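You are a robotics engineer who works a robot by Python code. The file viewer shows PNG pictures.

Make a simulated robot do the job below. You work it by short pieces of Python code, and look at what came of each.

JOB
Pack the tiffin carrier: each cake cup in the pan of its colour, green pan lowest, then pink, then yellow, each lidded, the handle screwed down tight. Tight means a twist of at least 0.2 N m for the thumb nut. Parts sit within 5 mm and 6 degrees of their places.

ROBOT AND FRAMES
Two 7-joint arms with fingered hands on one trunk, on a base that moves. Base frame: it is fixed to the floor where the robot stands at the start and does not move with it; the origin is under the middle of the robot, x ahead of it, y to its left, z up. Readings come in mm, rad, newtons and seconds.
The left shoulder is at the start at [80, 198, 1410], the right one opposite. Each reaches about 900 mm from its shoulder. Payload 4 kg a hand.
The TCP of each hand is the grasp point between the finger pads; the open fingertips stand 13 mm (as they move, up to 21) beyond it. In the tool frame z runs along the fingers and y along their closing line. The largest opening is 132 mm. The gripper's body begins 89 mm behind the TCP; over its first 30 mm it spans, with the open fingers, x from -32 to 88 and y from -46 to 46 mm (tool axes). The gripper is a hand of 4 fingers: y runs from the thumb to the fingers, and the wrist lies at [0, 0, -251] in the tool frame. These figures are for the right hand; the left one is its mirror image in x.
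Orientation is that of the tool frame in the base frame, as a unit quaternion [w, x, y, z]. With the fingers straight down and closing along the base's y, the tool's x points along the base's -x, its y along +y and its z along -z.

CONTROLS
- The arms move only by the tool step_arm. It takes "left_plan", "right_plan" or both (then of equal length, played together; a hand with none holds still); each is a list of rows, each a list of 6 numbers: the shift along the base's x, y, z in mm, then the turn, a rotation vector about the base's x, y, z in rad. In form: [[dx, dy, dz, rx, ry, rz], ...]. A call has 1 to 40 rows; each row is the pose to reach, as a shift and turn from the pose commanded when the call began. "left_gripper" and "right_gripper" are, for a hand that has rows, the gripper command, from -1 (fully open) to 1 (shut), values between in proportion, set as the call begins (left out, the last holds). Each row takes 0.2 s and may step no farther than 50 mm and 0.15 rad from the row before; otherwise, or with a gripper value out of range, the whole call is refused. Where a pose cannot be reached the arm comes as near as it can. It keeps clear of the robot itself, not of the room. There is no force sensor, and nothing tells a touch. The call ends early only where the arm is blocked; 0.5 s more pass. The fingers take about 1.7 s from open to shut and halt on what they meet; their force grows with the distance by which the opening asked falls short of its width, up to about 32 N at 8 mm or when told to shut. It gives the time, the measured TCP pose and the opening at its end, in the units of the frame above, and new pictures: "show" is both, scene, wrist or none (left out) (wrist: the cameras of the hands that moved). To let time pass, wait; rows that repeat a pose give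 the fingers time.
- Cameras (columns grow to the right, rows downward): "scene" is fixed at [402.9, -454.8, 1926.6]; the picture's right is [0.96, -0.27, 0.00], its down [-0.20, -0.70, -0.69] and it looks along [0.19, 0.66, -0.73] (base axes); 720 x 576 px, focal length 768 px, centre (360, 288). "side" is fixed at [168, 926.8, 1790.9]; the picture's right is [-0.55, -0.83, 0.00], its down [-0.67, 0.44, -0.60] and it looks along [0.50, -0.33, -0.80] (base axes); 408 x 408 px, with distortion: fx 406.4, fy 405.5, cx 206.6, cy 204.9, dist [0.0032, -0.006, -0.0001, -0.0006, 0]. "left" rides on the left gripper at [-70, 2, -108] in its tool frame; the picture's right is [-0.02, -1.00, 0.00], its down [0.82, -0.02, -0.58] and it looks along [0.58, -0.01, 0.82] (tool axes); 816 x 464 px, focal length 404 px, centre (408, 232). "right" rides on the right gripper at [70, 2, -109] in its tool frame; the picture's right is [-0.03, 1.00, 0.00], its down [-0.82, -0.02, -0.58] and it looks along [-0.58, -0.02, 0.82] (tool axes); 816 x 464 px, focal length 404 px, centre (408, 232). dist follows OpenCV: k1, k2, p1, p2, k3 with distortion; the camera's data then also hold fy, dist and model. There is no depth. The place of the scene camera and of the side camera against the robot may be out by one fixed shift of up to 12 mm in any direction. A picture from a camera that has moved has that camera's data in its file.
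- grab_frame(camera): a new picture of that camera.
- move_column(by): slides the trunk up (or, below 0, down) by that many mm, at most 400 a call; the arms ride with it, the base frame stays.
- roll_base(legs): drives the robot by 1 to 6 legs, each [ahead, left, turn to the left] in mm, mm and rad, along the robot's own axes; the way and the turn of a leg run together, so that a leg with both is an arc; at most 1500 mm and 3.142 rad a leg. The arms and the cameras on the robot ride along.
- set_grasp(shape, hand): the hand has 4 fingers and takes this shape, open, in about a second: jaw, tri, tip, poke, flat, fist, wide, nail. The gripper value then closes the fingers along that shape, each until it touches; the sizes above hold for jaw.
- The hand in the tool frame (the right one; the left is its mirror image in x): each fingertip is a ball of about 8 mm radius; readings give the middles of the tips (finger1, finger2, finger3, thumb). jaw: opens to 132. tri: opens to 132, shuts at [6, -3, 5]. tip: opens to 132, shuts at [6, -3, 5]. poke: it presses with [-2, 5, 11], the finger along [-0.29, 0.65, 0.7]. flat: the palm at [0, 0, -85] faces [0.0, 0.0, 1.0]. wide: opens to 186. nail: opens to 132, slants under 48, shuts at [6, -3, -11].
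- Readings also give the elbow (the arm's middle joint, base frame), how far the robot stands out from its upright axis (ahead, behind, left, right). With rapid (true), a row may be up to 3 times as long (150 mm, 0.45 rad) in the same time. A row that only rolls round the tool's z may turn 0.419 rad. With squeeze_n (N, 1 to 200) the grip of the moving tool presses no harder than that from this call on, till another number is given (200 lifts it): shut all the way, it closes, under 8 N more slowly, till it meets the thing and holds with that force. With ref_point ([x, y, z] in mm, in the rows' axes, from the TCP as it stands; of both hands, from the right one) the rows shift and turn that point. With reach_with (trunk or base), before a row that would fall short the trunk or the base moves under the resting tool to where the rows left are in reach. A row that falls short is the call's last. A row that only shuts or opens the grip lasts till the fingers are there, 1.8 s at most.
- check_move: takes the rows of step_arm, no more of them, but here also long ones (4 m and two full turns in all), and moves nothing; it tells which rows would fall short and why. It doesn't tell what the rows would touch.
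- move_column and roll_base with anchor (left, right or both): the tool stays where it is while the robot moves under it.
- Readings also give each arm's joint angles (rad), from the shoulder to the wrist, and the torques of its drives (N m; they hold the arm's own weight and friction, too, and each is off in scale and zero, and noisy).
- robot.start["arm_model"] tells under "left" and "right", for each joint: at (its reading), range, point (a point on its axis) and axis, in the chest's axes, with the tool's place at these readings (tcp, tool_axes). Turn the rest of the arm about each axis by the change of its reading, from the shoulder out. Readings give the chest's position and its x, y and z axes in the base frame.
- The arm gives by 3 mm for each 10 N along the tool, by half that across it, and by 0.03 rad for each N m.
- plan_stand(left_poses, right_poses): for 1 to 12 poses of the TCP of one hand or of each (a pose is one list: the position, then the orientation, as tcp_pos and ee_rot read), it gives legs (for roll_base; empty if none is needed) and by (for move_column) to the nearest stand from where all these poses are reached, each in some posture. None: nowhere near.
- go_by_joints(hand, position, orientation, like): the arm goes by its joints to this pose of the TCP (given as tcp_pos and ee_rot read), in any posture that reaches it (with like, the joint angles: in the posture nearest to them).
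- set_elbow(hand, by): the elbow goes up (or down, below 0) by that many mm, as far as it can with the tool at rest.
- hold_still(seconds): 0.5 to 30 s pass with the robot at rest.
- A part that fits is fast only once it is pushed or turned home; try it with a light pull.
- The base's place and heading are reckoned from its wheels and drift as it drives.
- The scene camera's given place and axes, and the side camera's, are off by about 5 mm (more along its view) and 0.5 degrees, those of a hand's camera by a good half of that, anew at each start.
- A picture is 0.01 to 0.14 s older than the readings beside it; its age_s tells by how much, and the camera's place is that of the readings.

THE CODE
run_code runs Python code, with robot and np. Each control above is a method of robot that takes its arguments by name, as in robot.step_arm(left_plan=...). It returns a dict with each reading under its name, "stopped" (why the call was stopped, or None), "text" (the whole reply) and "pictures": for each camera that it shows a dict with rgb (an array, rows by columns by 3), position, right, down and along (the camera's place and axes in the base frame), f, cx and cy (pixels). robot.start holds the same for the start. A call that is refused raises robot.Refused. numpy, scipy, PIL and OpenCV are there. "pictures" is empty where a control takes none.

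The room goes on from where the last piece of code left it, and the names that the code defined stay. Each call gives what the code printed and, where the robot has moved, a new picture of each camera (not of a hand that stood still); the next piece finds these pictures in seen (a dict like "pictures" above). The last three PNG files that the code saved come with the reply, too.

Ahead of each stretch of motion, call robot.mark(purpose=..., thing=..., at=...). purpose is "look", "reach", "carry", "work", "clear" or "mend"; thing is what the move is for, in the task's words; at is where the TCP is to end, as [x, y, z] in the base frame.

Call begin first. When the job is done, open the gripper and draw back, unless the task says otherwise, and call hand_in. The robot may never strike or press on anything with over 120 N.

Request:
begin()

```text
The code runs in /workdir/runs/start0.
time_s: 0.0
left_tcp_pos: [318.7, 422.0, 1009.6]
left_ee_rot: [0.0, 0.001, 1.0, -0.001]
left_gripper_width: 131.8
left_shape: jaw
left_fingertips: [[-18.5, 73.5, 5.8], [18.2, 74.3, 4.7], [18.5, -74.3, 5.4], [-18.2, -74.0, 5.3]]
left_joint angles: [0.756, -0.668, 1.379, 1.265, 1.065, -2.601, 1.88]
left_joint torques: [0.15, 3.74, 12.76, 7.75, 0.03, 0.01, 0.02]
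left_elbow: [100.7, 219.1, 1176.4]
right_tcp_pos: [315.7, 35.9, 1009.9]
right_ee_rot: [-0.001, -0.001, 1.0, 0.0]
right_gripper_width: 131.8
right_shape: jaw
right_fingertips: [[18.3, 74.4, 5.3], [-17.3, 74.0, 4.8], [-18.5, -74.0, 5.4], [18.5, -74.0, 4.8]]
right_joint angles: [-0.78, -0.552, 1.204, 1.388, 1.916, 2.786, 1.127]
right_joint torques: [-0.81, 6.28, 12.38, 5.31, -0.04, -0.04, 0.03]
right_elbow: [108.8, -169.5, 1157.3]
trunk travel left (down, up): [-820.0, 20.0]
robot x, y, heading: [0.7, 2.6, 0.002]
stands out: [414.0, 275.0, 506.0, 343.0]
chest position: [1.9, 1.4, 1409.8]
chest axes: [[1.0, 0.0, -0.001], [0.0, 1.0, -0.0008], [0.001, 0.0008, 1.0]]
at 0 s; pictures: scene, right, left, side
```

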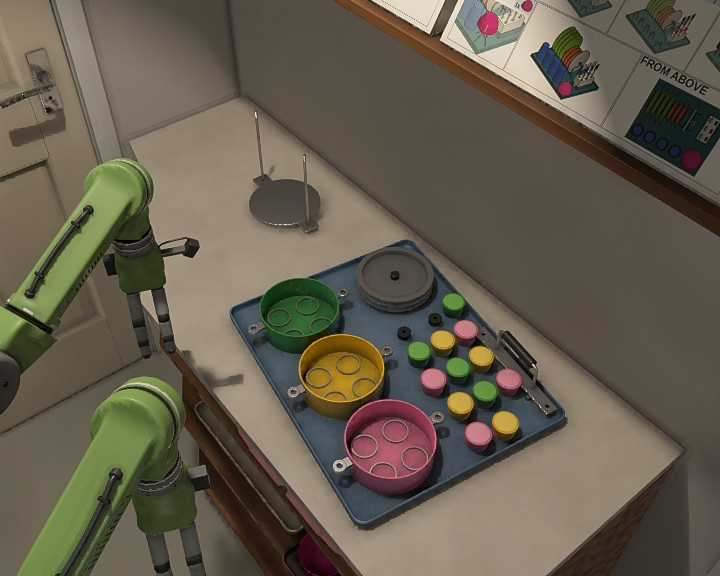

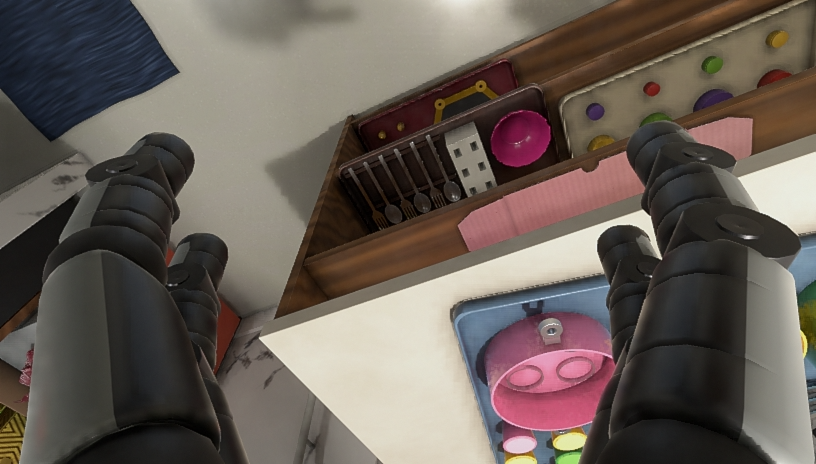

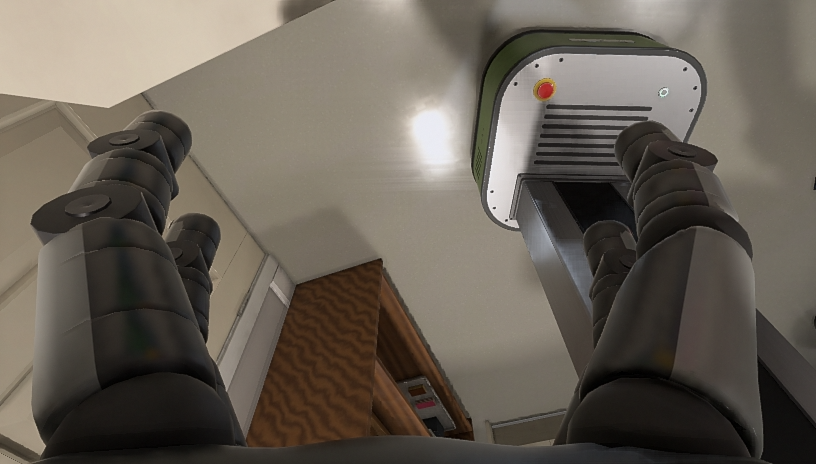

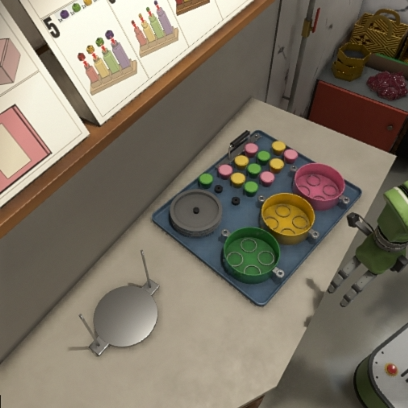

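```python
import cv2, json
from PIL import Image
S=robot.start
print(S.keys())
for k,v in S['pictures'].items():
    print(k,{a:(b if a!='rgb' else b.shape) for a,b in v.items()})
print(json.dumps(S['arm_model'],default=lambda o:o.tolist()))
def crop(p,box,s,name):
    im=Image.fromarray(p['rgb']).crop(box); im=im.resize((im.width*s,im.height*s),Image.BICUBIC); im.save(name)
crop(S['pictures']['scene'],(220,230,580,540),4,'a.png')
crop(S['pictures']['scene'],(230,95,350,245),7,'b.png')
crop(S['pictures']['side'],(60,110,380,370),4,'c.png')
```

```text
dict_keys(['stopped', 'text', 'time_s', 'left_tcp_pos', 'left_ee_rot', 'left_gripper_width', 'left_shape', 'left_fingertips', 'left_joint angles', 'left_joint torques', 'left_elbow', 'right_tcp_pos', 'right_ee_rot', 'right_gripper_width', 'right_shape', 'right_fingertips', 'right_joint angles', 'right_joint torques', 'right_elbow', 'trunk travel left (down, up)', 'robot x, y, heading', 'stands out', 'chest position', 'chest axes', 'pictures', 'arm_model'])
scene {'position': array([ 402.9, -454.8, 1926.6]), 'right': array([ 0.9619, -0.2733,  0.    ]), 'down': array([-0.1987, -0.6994, -0.6866]), 'along': array([ 0.1876,  0.6604, -0.7271]), 'f': 767.7, 'cx': 360.0, 'cy': 288.0, 'age_s': 0.043, 'rgb': (576, 720, 3)}
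right {'position': array([ 247.1,   37. , 1118.5]), 'right': array([ 0.0261,  0.9997, -0.0018]), 'down': array([ 0.8172, -0.0203,  0.576 ]), 'along': array([ 0.5758, -0.0165, -0.8174]), 'f': 403.9, 'cx': 408.0, 'cy': 232.0, 'age_s': 0.035, 'rgb': (464, 816, 3)}
left {'position': array([ 389.8,  424.9, 1117.5]), 'right': array([ 0.0242, -0.9997,  0.    ]), 'down': array([-0.8156, -0.0197,  0.5784]), 'along': array([-0.5782, -0.0141, -0.8158]), 'f': 403.9, 'cx': 408.0, 'cy': 232.0, 'age_s': 0.02, 'rgb': (464, 816, 3)}
side {'position': array([ 168. ,  926.8, 1790.9]), 'right': array([-0.5538, -0.8326,  0.    ]), 'down': array([-0.665 ,  0.4424, -0.6017]), 'along': array([ 0.501 , -0.3333, -0.7987]), 'f': 406.4, 'cx': 206.6, 'cy': 204.9, 'fy': 405.5, 'dist': array([ 0.0032, -0.006 , -0.0001, -0.0006,  0.    ]), 'model': 'radial', 'age_s': 0.089, 'rgb': (408, 408, 3)}
{"left": {"at": [0.75538, -0.66881, 1.37881, 1.26536, 1.06395, -2.60072, 1.87937], "range": [[-1.8675, 1.8675], [-1.15192, 2.16421], [-0.45379, 1.65806], [0.03491, 2.56563], [-2.86234, 2.86234], [-2.86234, 2.86234], [-3.00197, 3.00197]], "point": [[78.5, 196.3, 100.4], [78.6, 196.4, 0.4], [3.0, 125.1, -131.5], [102.6, 218.9, -235.2], [178.3, 290.2, -229.8], [317.1, 420.9, -147.9], [317.2, 421.0, -217.9]], "axis": [[-0.001, -0.0008, 1.0], [0.6856, -0.728, 0.0001], [0.6856, -0.728, 0.0001], [0.6856, -0.728, 0.0001], [-0.6689, -0.6299, -0.3948], [-0.264, -0.826, 0.4981], [-0.0012, -0.0021, 1.0]], "slides": [false, false, false, false, false, false, false], "tcp": [317.4, 421.4, -399.2], "tool_axes": [[-1.0, 0.0005, -0.0012], [0.0005, 1.0, 0.0021], [0.0012, 0.0021, -1.0]]}, "right": {"at": [-0.78086, -0.55117, 1.2034, 1.38823, 1.91707, 2.78467, 1.12713], "range": [[-1.8675, 1.8675], [-1.15192, 2.16421], [-0.45379,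 1.65806], [0.03491, 2.56563], [-2.86234, 2.86234], [-2.86234, 2.86234], [-3.00197, 3.00197]], "point": [[78.5, -198.8, 100.1], [78.6, -198.7, 0.0], [16.3, -260.5, -143.1], [109.2, -168.5, -254.6], [182.6, -95.7, -242.4], [313.9, 34.4, -148.2], [314.0, 34.5, -218.2]], "axis": [[0.001, 0.0008, -1.0], [0.7038, -0.7104, 0.0001], [0.7038, -0.7104, 0.0001], [0.7038, -0.7104, 0.0001], [0.633, 0.6273, 0.4537], [0.3724, 0.7825, -0.499], [0.001, 0.001, -1.0]], "slides": [false, false, false, false, false, false, false], "tcp": [314.2, 34.7, -399.6], "tool_axes": [[-1.0, 0.0001, -0.001], [0.0001, 1.0, 0.001], [0.001, 0.001, -1.0]]}}
at 0 s; pictures: a.png, b.png, c.png
```

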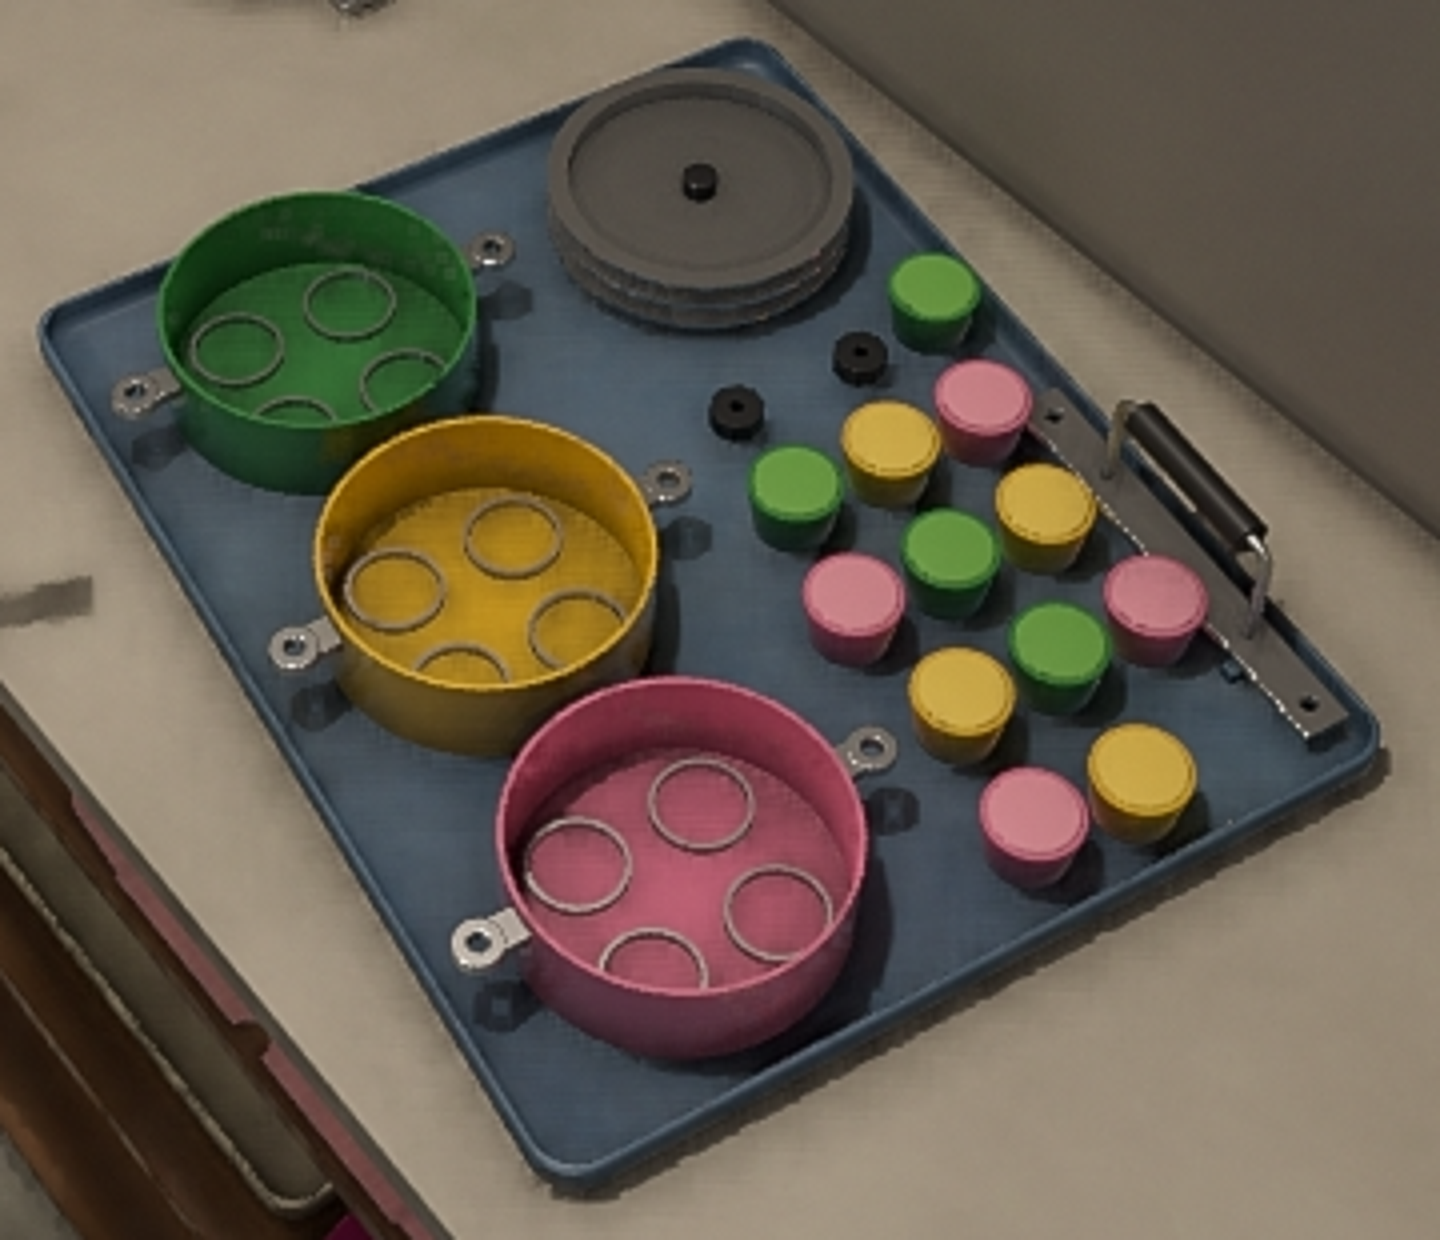

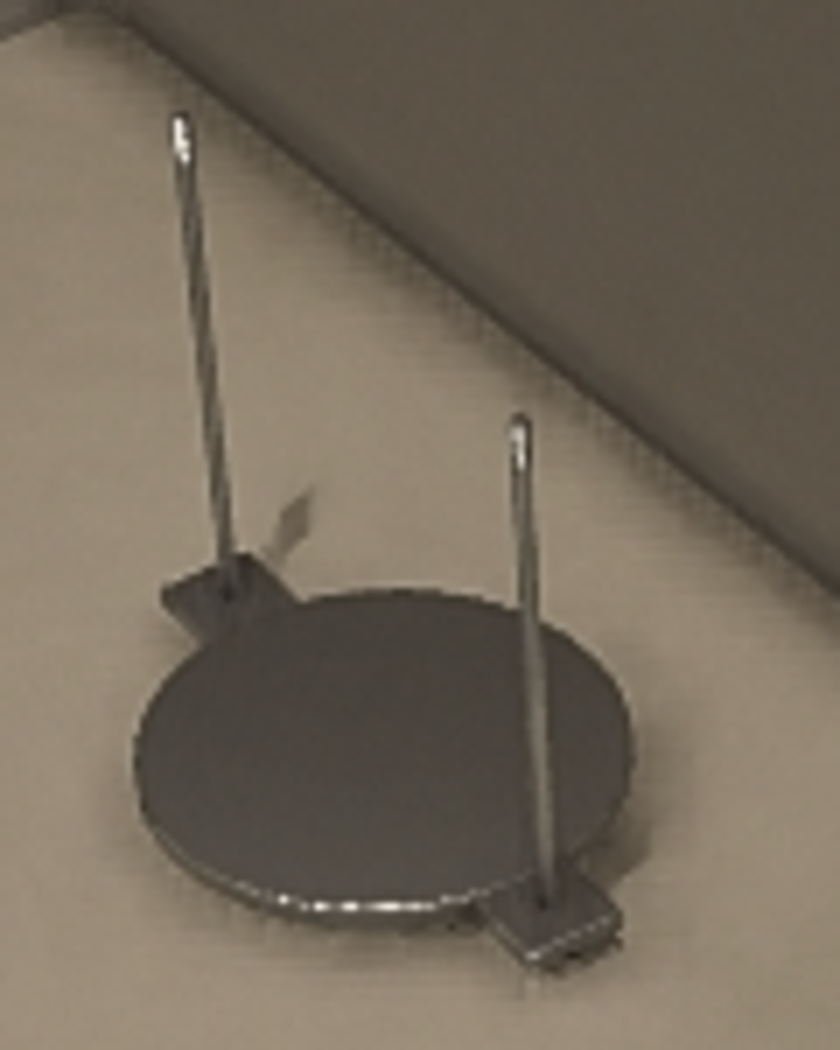

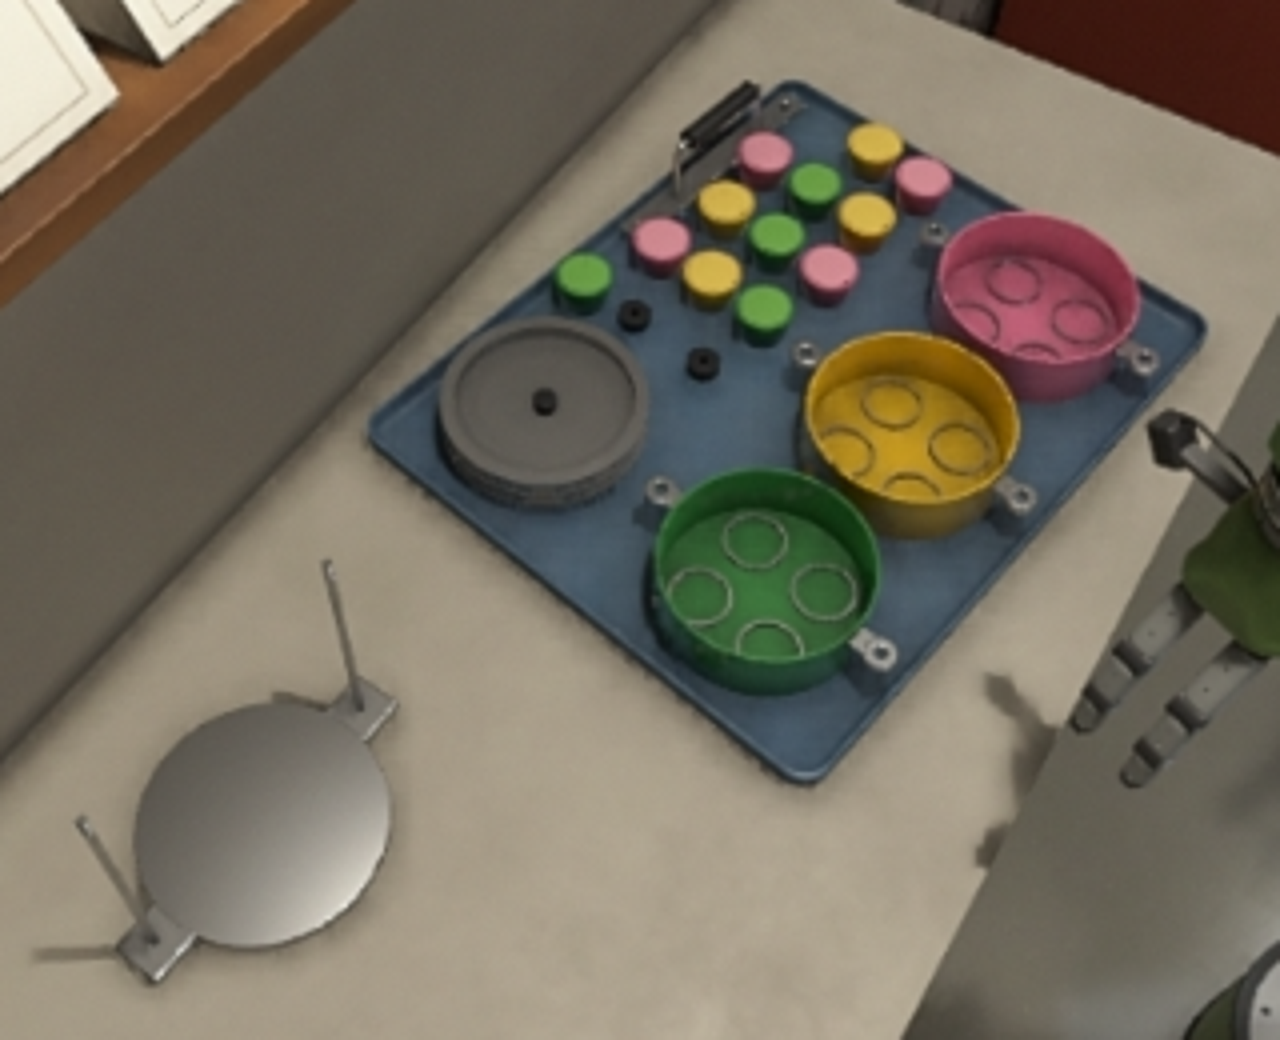

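```python
from scipy.spatial.transform import Rotation as Rot
from scipy.optimize import least_squares
np.set_printoptions(precision=1,suppress=True,linewidth=160)
def ray(c,u,v):
    x=(u-c['cx'])/c['f']; y=(v-c['cy'])/c.get('fy',c['f'])
    if 'dist' in c:
        x,y=cv2.undistortPoints(np.array([[[x,y]]],float),np.eye(3),np.array(c['dist']))[0,0]
    d=x*np.array(c['right'])+y*np.array(c['down'])+np.array(c['along'])
    return np.array(c['position'],float),d/np.linalg.norm(d)
def proj(c,P):
    P=np.atleast_2d(P)-np.array(c['position'])
    z=P@c['along']; x=P@c['right']/z; y=P@c['down']/z
    if 'dist' in c:
        k1,k2,p1,p2,k3=c['dist']; r2=x*x+y*y; m=1+k1*r2+k2*r2*r2+k3*r2**3
        x,y=x*m+2*p1*x*y+p2*(r2+2*x*x),y*m+p1*(r2+2*y*y)+2*p2*x*y
    return np.c_[x*c['f']+c['cx'],y*c.get('fy',c['f'])+c['cy']]
def tri(*obs):
    A=np.zeros((3,3));b=np.zeros(3);rs=[]
    for c,u,v in obs:
        o,d=ray(c,u,v);M=np.eye(3)-np.outer(d,d);A+=M;b+=M@o;rs.append((o,M))
    P=np.linalg.solve(A,b)
    return P,np.array([np.linalg.norm(M@(P-o)) for o,M in rs])
def onz(c,u,v,z):
    o,d=ray(c,u,v);return o+d*(z-o[2])/d[2]
sc=S['pictures']['scene'];sd=S['pictures']['side'];r0=S['pictures']['right']
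A=lambda u,v:(sc,220+u/4,230+v/4)
B=lambda u,v:(sc,230+u/7,95+v/7)
C=lambda u,v:(sd,60+u/4,110+v/4)
pts={'g_near':(A(136,394),C(880,653)),'g_far':(A(492,249),C(660,492)),
'y_near':(A(294,647),C(1021,497)),'y_far':(A(670,482),C(805,354)),
'p_near':(A(478,943),C(1144,359)),'p_far':(A(872,749),C(935,234)),
'knob':(A(700,176),C(545,398)),'nut1':(A(737,406),C(703,361)),'nut2':(A(860,352),C(634,313)),
'G1':(A(934,287),C(583,274)),'P1':(A(983,396),C(661,240)),'Y1':(A(890,438),C(712,272)),'G2':(A(796,482),C(764,307)),
'Y2':(A(1045,502),C(727,204)),'G3':(A(950,547),C(776,235)),'P2':(A(853,592),C(829,267)),'P3':(A(1155,595),C(765,153)),
'G4':(A(1059,642),C(815,185)),'Y3':(A(961,689),C(866,215)),'Y4':(A(1141,767),C(875,146)),'P4':(A(1033,811),C(923,178)),
'h1':(A(1053,414),C(634,230)),'h2':(A(1309,704),C(787,105)),
'rodA_top':(B(180,115),C(82,820)),'rodA_bot':(B(229,594),C(152,938)),'rodB_top':(B(519,415),C(327,563)),'rodB_bot':(B(546,902),C(360,708)),
'ring_g':(A(350,304),C(699,597)),'ring_g2':(A(236,349),C(769,648)),'ring_y':(A(513,537),C(843,452)),'ring_p':(A(701,804),C(970,326)),'ring_p2':(A(778,913),C(1013,282)),
'tray1':(A(42,320),C(810,782)),'tray2':(A(750,40),C(370,432)),'tray3':(A(1380,740),C(790,82)),'tray4':(A(570,1180),C(1206,325)),
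}
W={}
for k,o in pts.items():
    P,e=tri(*o);W[k]=P;print(k,P,e)
print(tri((sc,131,140),(sd,277,386)))
print(tri(A(478,943),(r0,550,327)))
print(tri((sc,684,452),(sd,253,97)))
for a,b in [('g_near','g_far'),('y_near','y_far'),('p_near','p_far'),('h1','h2'),('rodA_top','rodB_top'),('rodA_bot','rodB_bot'),('tray1','tray4'),('tray1','tray2')]:
    d=W[b]-W[a];print(a,(W[a]+W[b])/2,np.linalg.norm(d),np.degrees(np.arctan2(d[1],d[0])))
```

```text
g_near [470.3 492.1 835.4] [4.2 4.2]
g_far [653.8 538.7 832.9] [3.8 3.8]
y_near [509.9 331.8 834.7] [4. 4.]
y_far [694.7 377.2 831.8] [3.9 3.9]
p_near [550.2 170.7 833.3] [4.3 4.3]
p_far [733.8 216.1 831. ] [3.4 3.4]
knob [767.7 560.8 831.1] [4.4 4.4]
nut1 [746.1 432.  806.7] [4.2 4.2]
nut2 [814.3 448.8 806.3] [4.4 4.4]
G1 [858.3 467.  821.3] [5. 5.]
P1 [855.2 395.1 820.8] [4. 4.]
Y1 [804.1 382.  822.2] [4.5 4.5]
G2 [753.5 369.3 821.7] [4.4 4.4]
Y2 [858.7 327.6 820.5] [3.3 3.3]
G3 [808.5 315.4 820.8] [4.2 4.2]
P2 [757.4 302.4 822.5] [4.3 4.3]
P3 [887.4 266.1 819.7] [4.2 4.2]
G4 [836.1 253.9 819.2] [3.8 3.8]
Y3 [785.5 241.4 820.7] [4.2 4.2]
Y4 [844.5 183.6 819. ] [3.2 3.2]
P4 [792.3 175.3 820.1] [4. 4.]
h1 [893.4 394.  796.6] [4.3 4.3]
h2 [935.8 203.3 803.2] [4.1 4.1]
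rodA_top [575.2 963.5 988. ] [3.2 3.2]
rodA_bot [575.6 966.1 800.9] [5.6 5.6]
rodB_top [641.  787.  987.9] [3. 3.]
rodB_bot [641.  788.5 799.7] [4.2 4.2]
ring_g [584.7 552.4 799.3] [4.2 4.2]
ring_g2 [524.9 536.9 801.6] [4.9 4.9]
ring_y [624.7 391.6 798.2] [4.6 4.6]
ring_p [664.6 231.3 795.9] [4.2 4.2]
ring_p2 [679.7 171.9 795.5] [4.4 4.4]
tray1 [435.  575.5 806.8] [2.7 2.7]
tray2 [832.  675.3 803.6] [3. 3.]
tray3 [960.  180.2 799.1] [4.6 4.6]
tray4 [561.9  78.8 799.2] [3.7 3.7]
(array([ 278.3,  750.3, 1103.1]), array([40.8, 40.8]))
(array([543.4, 160. , 856.3]), array([3.4, 3.4]))
(array([1131.2,   66. ,  782.2]), array([5.7, 5.7]))
g_near [562.1 515.4 834.1] 189.35430900459528 14.243953157916824
y_near [602.3 354.5 833.2] 190.37190800626266 13.819459282698327
p_near [642.  193.4 832.1] 189.19901439645596 13.891728334802131
h1 [914.6 298.6 799.9] 195.48975609859352 -77.48910377752682
rodA_top [608.1 875.3 988. ] 188.32754635371703 -69.55826715799502
rodA_bot [608.3 877.3 800.3] 189.26431002810838 -69.78300012811431
tray1 [498.4 327.2 803. ] 512.6912319219965 -75.66587850910726
tray1 [633.5 625.4 805.2] 409.42425444283066 14.11402252533914
at 0 s; pictures: none, as the robot has not moved
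```

```python
th=np.radians(14.0)
def uv(P): P=np.array(P);return np.array([P[0]*np.cos(th)+P[1]*np.sin(th),-P[0]*np.sin(th)+P[1]*np.cos(th),P[2]])
for n,c,p in [('edge',sc,(220,397)),('edge',sc,(332,540)),('edge',sd,(286,368)),('edge',sd,(394,155)),('corner',sc,(131,140)),('corner',sc,(240,97)),('corner',sc,(684,452)),('edge',sc,(553,574)),('edge',r0,(260,336)),('edge',r0,(815,150)),('corner',sd,(277,386))]:
    print(n,uv(onz(c,*p,788)))
l0=S['pictures']['left']
print('corner',uv(onz(l0,108,107,788)))
for k in W: print(k,uv(W[k]))
# shelf front edge: intersect planes
def plane(c,p,q):
    o,a=ray(c,*p);o,b=ray(c,*q);n=np.cross(a,b);n/=np.linalg.norm(n);return n,n@o
for p1,p2 in [(((335,0),(719,236)),((0,237),(276,0))),]:
    n1,d1=plane(sc,*p1);n2,d2=plane(sd,*p2)
    for y in (0,400,800):
        print('shelf',uv(np.linalg.solve(np.array([n1,n2,[0,1,0]]),[d1,d2,y])))
for p in [(500,45),(690,50),(706,90),(485,120),(490,225),(472,150),(600,30)]:
    print('base',onz(l0,*p,250),onz(l0,*p,150))
crop(sc,(0,0,720,576),2,'a.png');crop(sd,(0,0,408,408),3,'b.png');crop(r0,(440,260,816,464),4,'c.png')
```

```text
edge [463.5 285.1 788. ]
edge [509.6 -52.7 788. ]
edge [430.2 532.  788. ]
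edge [ 568.4 -287.4  788. ]
corner [ 573.6 1118.2  788. ]
corner [ 887.4 1160.3  788. ]
corner [1102.4 -212.2  788. ]
edge [ 773.2 -266.2  788. ]
edge [ 574.9 -302.9  788. ]
edge [483.1 279.7 788. ]
corner [422.  578.8 788. ]
corner [429.4 581.6 788. ]
g_near [575.4 363.7 835.4]
g_far [764.7 364.5 832.9]
y_near [575.  198.6 834.7]
y_far [765.4 198.  831.8]
p_near [575.1  32.5 833.3]
p_far [764.3  32.1 831. ]
knob [880.6 358.4 831.1]
nut1 [828.4 238.7 806.7]
nut2 [898.7 238.5 806.3]
G1 [945.8 245.5 821.3]
P1 [925.4 176.5 820.8]
Y1 [872.6 176.1 822.2]
G2 [820.5 176.1 821.7]
Y2 [912.4 110.1 820.5]
G3 [860.8 110.4 820.8]
P2 [808.  110.2 822.5]
P3 [925.4  43.5 819.7]
G4 [872.7  44.1 819.2]
Y3 [820.6  44.2 820.7]
Y4 [863.8 -26.2 819. ]
P4 [811.2 -21.6 820.1]
h1 [962.2 166.2 796.6]
h2 [957.1 -29.1 803.2]
rodA_top [791.2 795.7 988. ]
rodA_bot [792.2 798.2 800.9]
rodB_top [812.4 608.6 987.9]
rodB_bot [812.7 610.  799.7]
ring_g [701.  394.6 799.3]
ring_g2 [639.2 393.9 801.6]
ring_y [700.9 228.8 798.2]
ring_p [700.9  63.7 795.9]
ring_p2 [701.1   2.3 795.5]
tray1 [561.3 453.2 806.8]
tray2 [970.7 454.  803.6]
tray3 [975.  -57.4 799.1]
tray4 [564.3 -59.4 799.2]
shelf [ 889.2 -221.7 1390.5]
shelf [ 828.4  205.7 1389.1]
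shelf [ 767.7  633.1 1387.7]
base [233.6 238.6 250. ] [215.6 217.1 150. ]
base [ 233.6 -141.8  250. ] [ 215.6 -207.1  150. ]
base [ 156.9 -209.   250. ] [ 130.1 -282.1  150. ]
base [ 81.1 247.9 250. ] [ 45.5 227.5 150. ]
base [-197.6  197.2  250. ] [-265.3  171.   150. ]
base [  9.8 268.3 250. ] [-34.  250.2 150. ]
base [265.1  48.5 250. ] [250.8   5.1 150. ]
at 0 s; pictures: a.png, b.png, c.png
```

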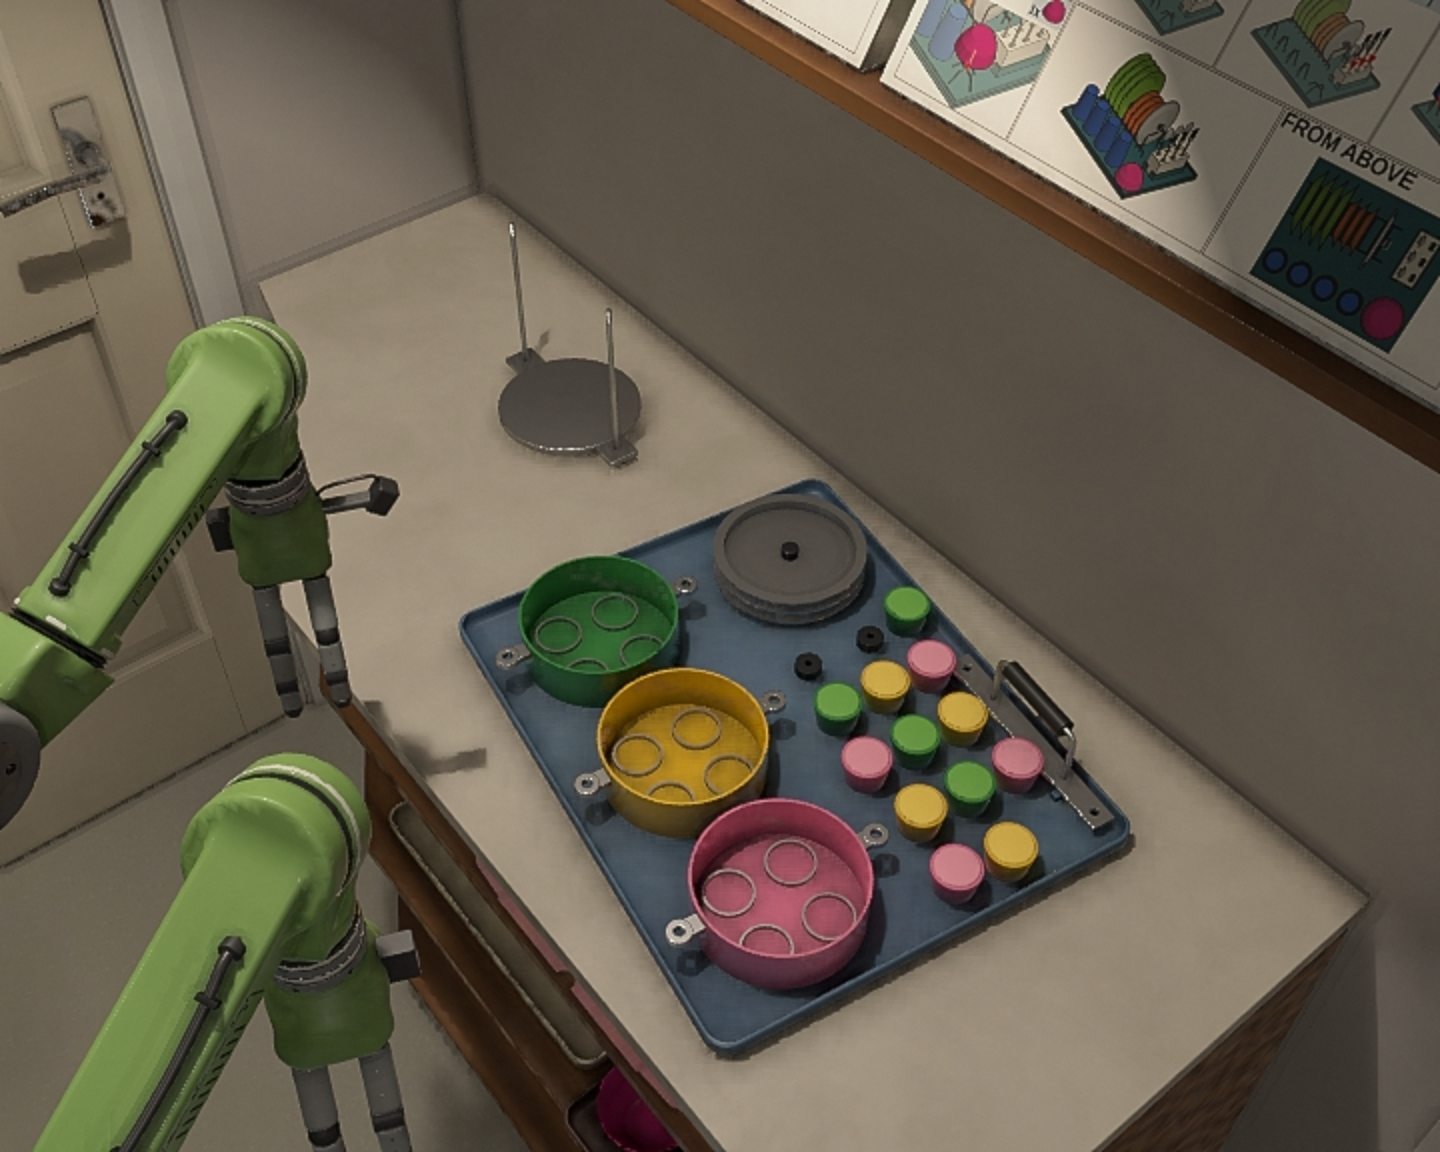

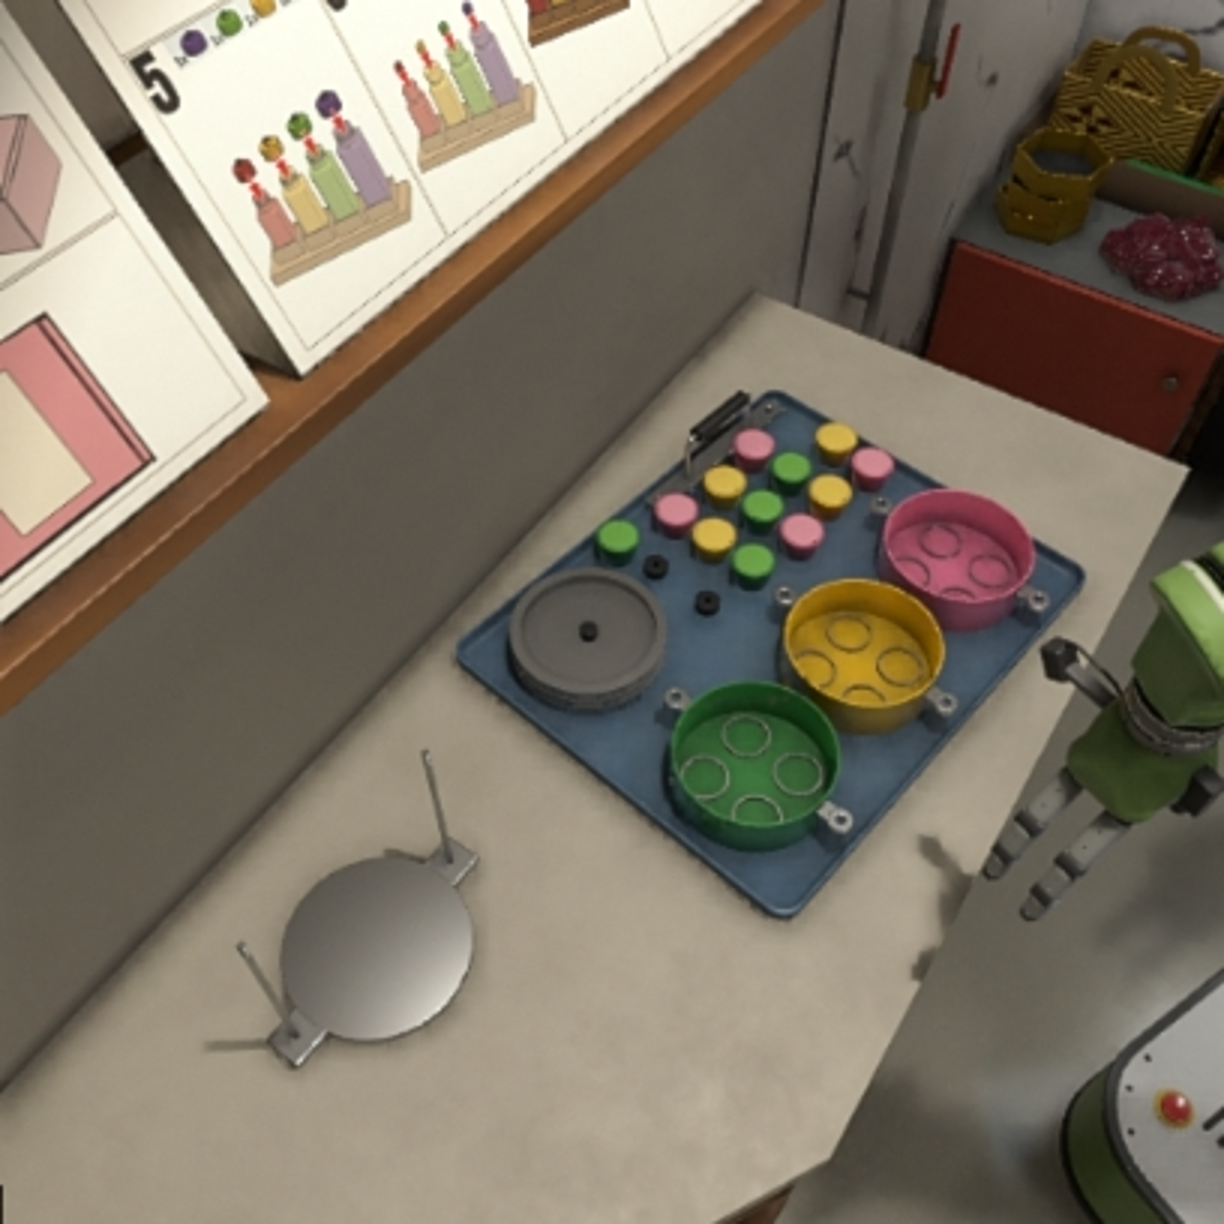

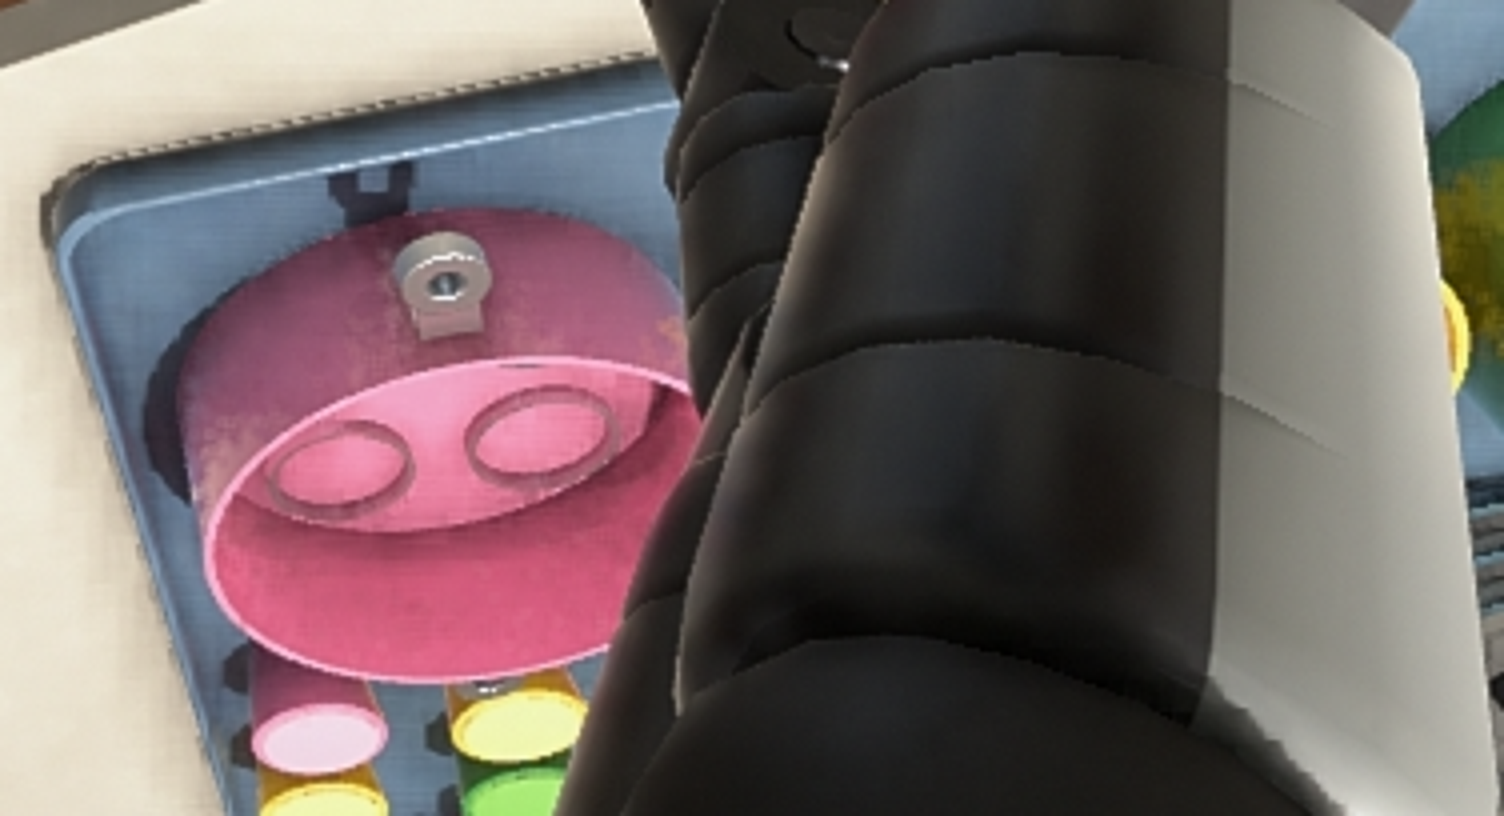

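```python
t2=np.radians(23.0)
def ds(P): P=np.array(P);return np.array([P[0]*np.cos(t2)+P[1]*np.sin(t2),-P[0]*np.sin(t2)+P[1]*np.cos(t2),P[2]])
def sd2b(d,s,z): return np.array([d*np.cos(t2)-s*np.sin(t2),d*np.sin(t2)+s*np.cos(t2),z])
for n,c,p,z in [('cab floor',r0,(352,116),0),('cab floor',r0,(612,0),0),('top edge',r0,(260,336),788),('top edge',r0,(815,150),788),('top corner',l0,(108,107),788),('e',l0,(0,103),788),('e',l0,(335,0),788),('other furn',l0,(382,260),0),('other furn',l0,(297,284),0),('other furn',l0,(472,418),0),('door',l0,(270,255),0),('door',l0,(150,100),0),('wall',sc,(684,452),788),('wall',sc,(240,97),788),('c',sc,(131,140),788)]:
    print(n,ds(onz(c,*p,z)),onz(c,*p,z))
for p1,p2 in [(((334,0),(720,236)),((0,238),(276,0))),(((352,0),(720,206)),((0,226),(266,0)))]:
    n1,d1=plane(sc,*p1);n2,d2=plane(sd,*p2)
    for y in (0,400,800):
        print('shelf',ds(np.linalg.solve(np.array([n1,n2,[0,1,0]]),[d1,d2,y])))
def qdown(yaw,tilt=0):
    # yaw: turn about z from the start orientation
    R=Rot.from_euler('z',yaw,degrees=True)*Rot.from_quat([0,1,0,0])
    x,y,z,w=R.as_quat();return [w,x,y,z]
print(robot.plan_stand(right_poses=[list(W[k])+qdown(14) for k in ['G1','P1','P3','Y4','P4','g_near','p_near','h2']]))
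print(robot.plan_stand(left_poses=[list(W[k])+qdown(14) for k in ['knob','rodA_top','rodB_top','g_near','p_near']]))
print(robot.plan_stand(left_poses=[list(W[k])+qdown(14) for k in ['knob','rodA_top','rodB_top','g_near','p_near']],right_poses=[list(W[k])+qdown(14) for k in ['G1','P1','P3','Y4','P4','g_near','p_near','h2']]))
crop(r0,(200,0,816,350),2,'a.png');crop(sc,(320,0,720,260),4,'b.png');crop(sc,(60,140,220,380),5,'c.png')
```

```text
cab floor [ 529.1 -369.     0. ] [ 631.3 -132.9    0. ]
cab floor [539.2 340.1   0. ] [363.5 523.7   0. ]
top edge [ 520.4 -389.2  788. ] [ 631.1 -154.9  788. ]
top edge [520.9 200.7 788. ] [401.1 388.3 788. ]
top corner [515.1 507.3 788. ] [275.9 668.2 788. ]
e [550.1 586.6 788. ] [277.1 754.9 788. ]
e [514.6 298.6 788. ] [357.1 476.  788. ]
other furn [-291.4  661.8    0. ] [-526.9  495.3    0. ]
other furn [-280.4 1003.3    0. ] [-650.1  814.     0. ]
other furn [-1398.    653.8     0. ] [-1542.3    55.6     0. ]
door [-124.8 1020.6    0. ] [-513.7  890.7    0. ]
door [ 464.1 1026.8    0. ] [  26.  1126.6    0. ]
wall [1055.7 -382.1  788. ] [1121.    60.8  788. ]
wall [1058.  1007.2  788. ] [ 580.3 1340.5  788. ]
c [ 741.5 1014.7  788. ] [ 286.1 1223.7  788. ]
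shelf [ 843.8 -358.2 1391. ]
shelf [ 851.3   73.2 1388. ]
shelf [ 858.8  504.6 1385. ]
shelf [ 812.8 -345.  1446.8]
shelf [ 843.3   76.6 1415.6]
shelf [ 873.8  498.2 1384.5]
{'stopped': None, 'text': 'legs: [[150.0, 225.0, 0.0], [0.0, 0.0, 1.047]]\nby: -200.0', 'legs': [[150.0, 225.0, 0.0], [0.0, 0.0, 1.047]], 'by': -200.0, 'pictures': {}}
{'stopped': None, 'text': 'legs: [[0.0, 450.0, 0.0], [0.0, 0.0, -0.524]]\nby: -200.0', 'legs': [[0.0, 450.0, 0.0], [0.0, 0.0, -0.524]], 'by': -200.0, 'pictures': {}}
{'stopped': None, 'text': 'legs: None\nby: None', 'legs': None, 'by': None, 'pictures': {}}
at 0 s; pictures: scene, side, a.png, b.png, c.png
```

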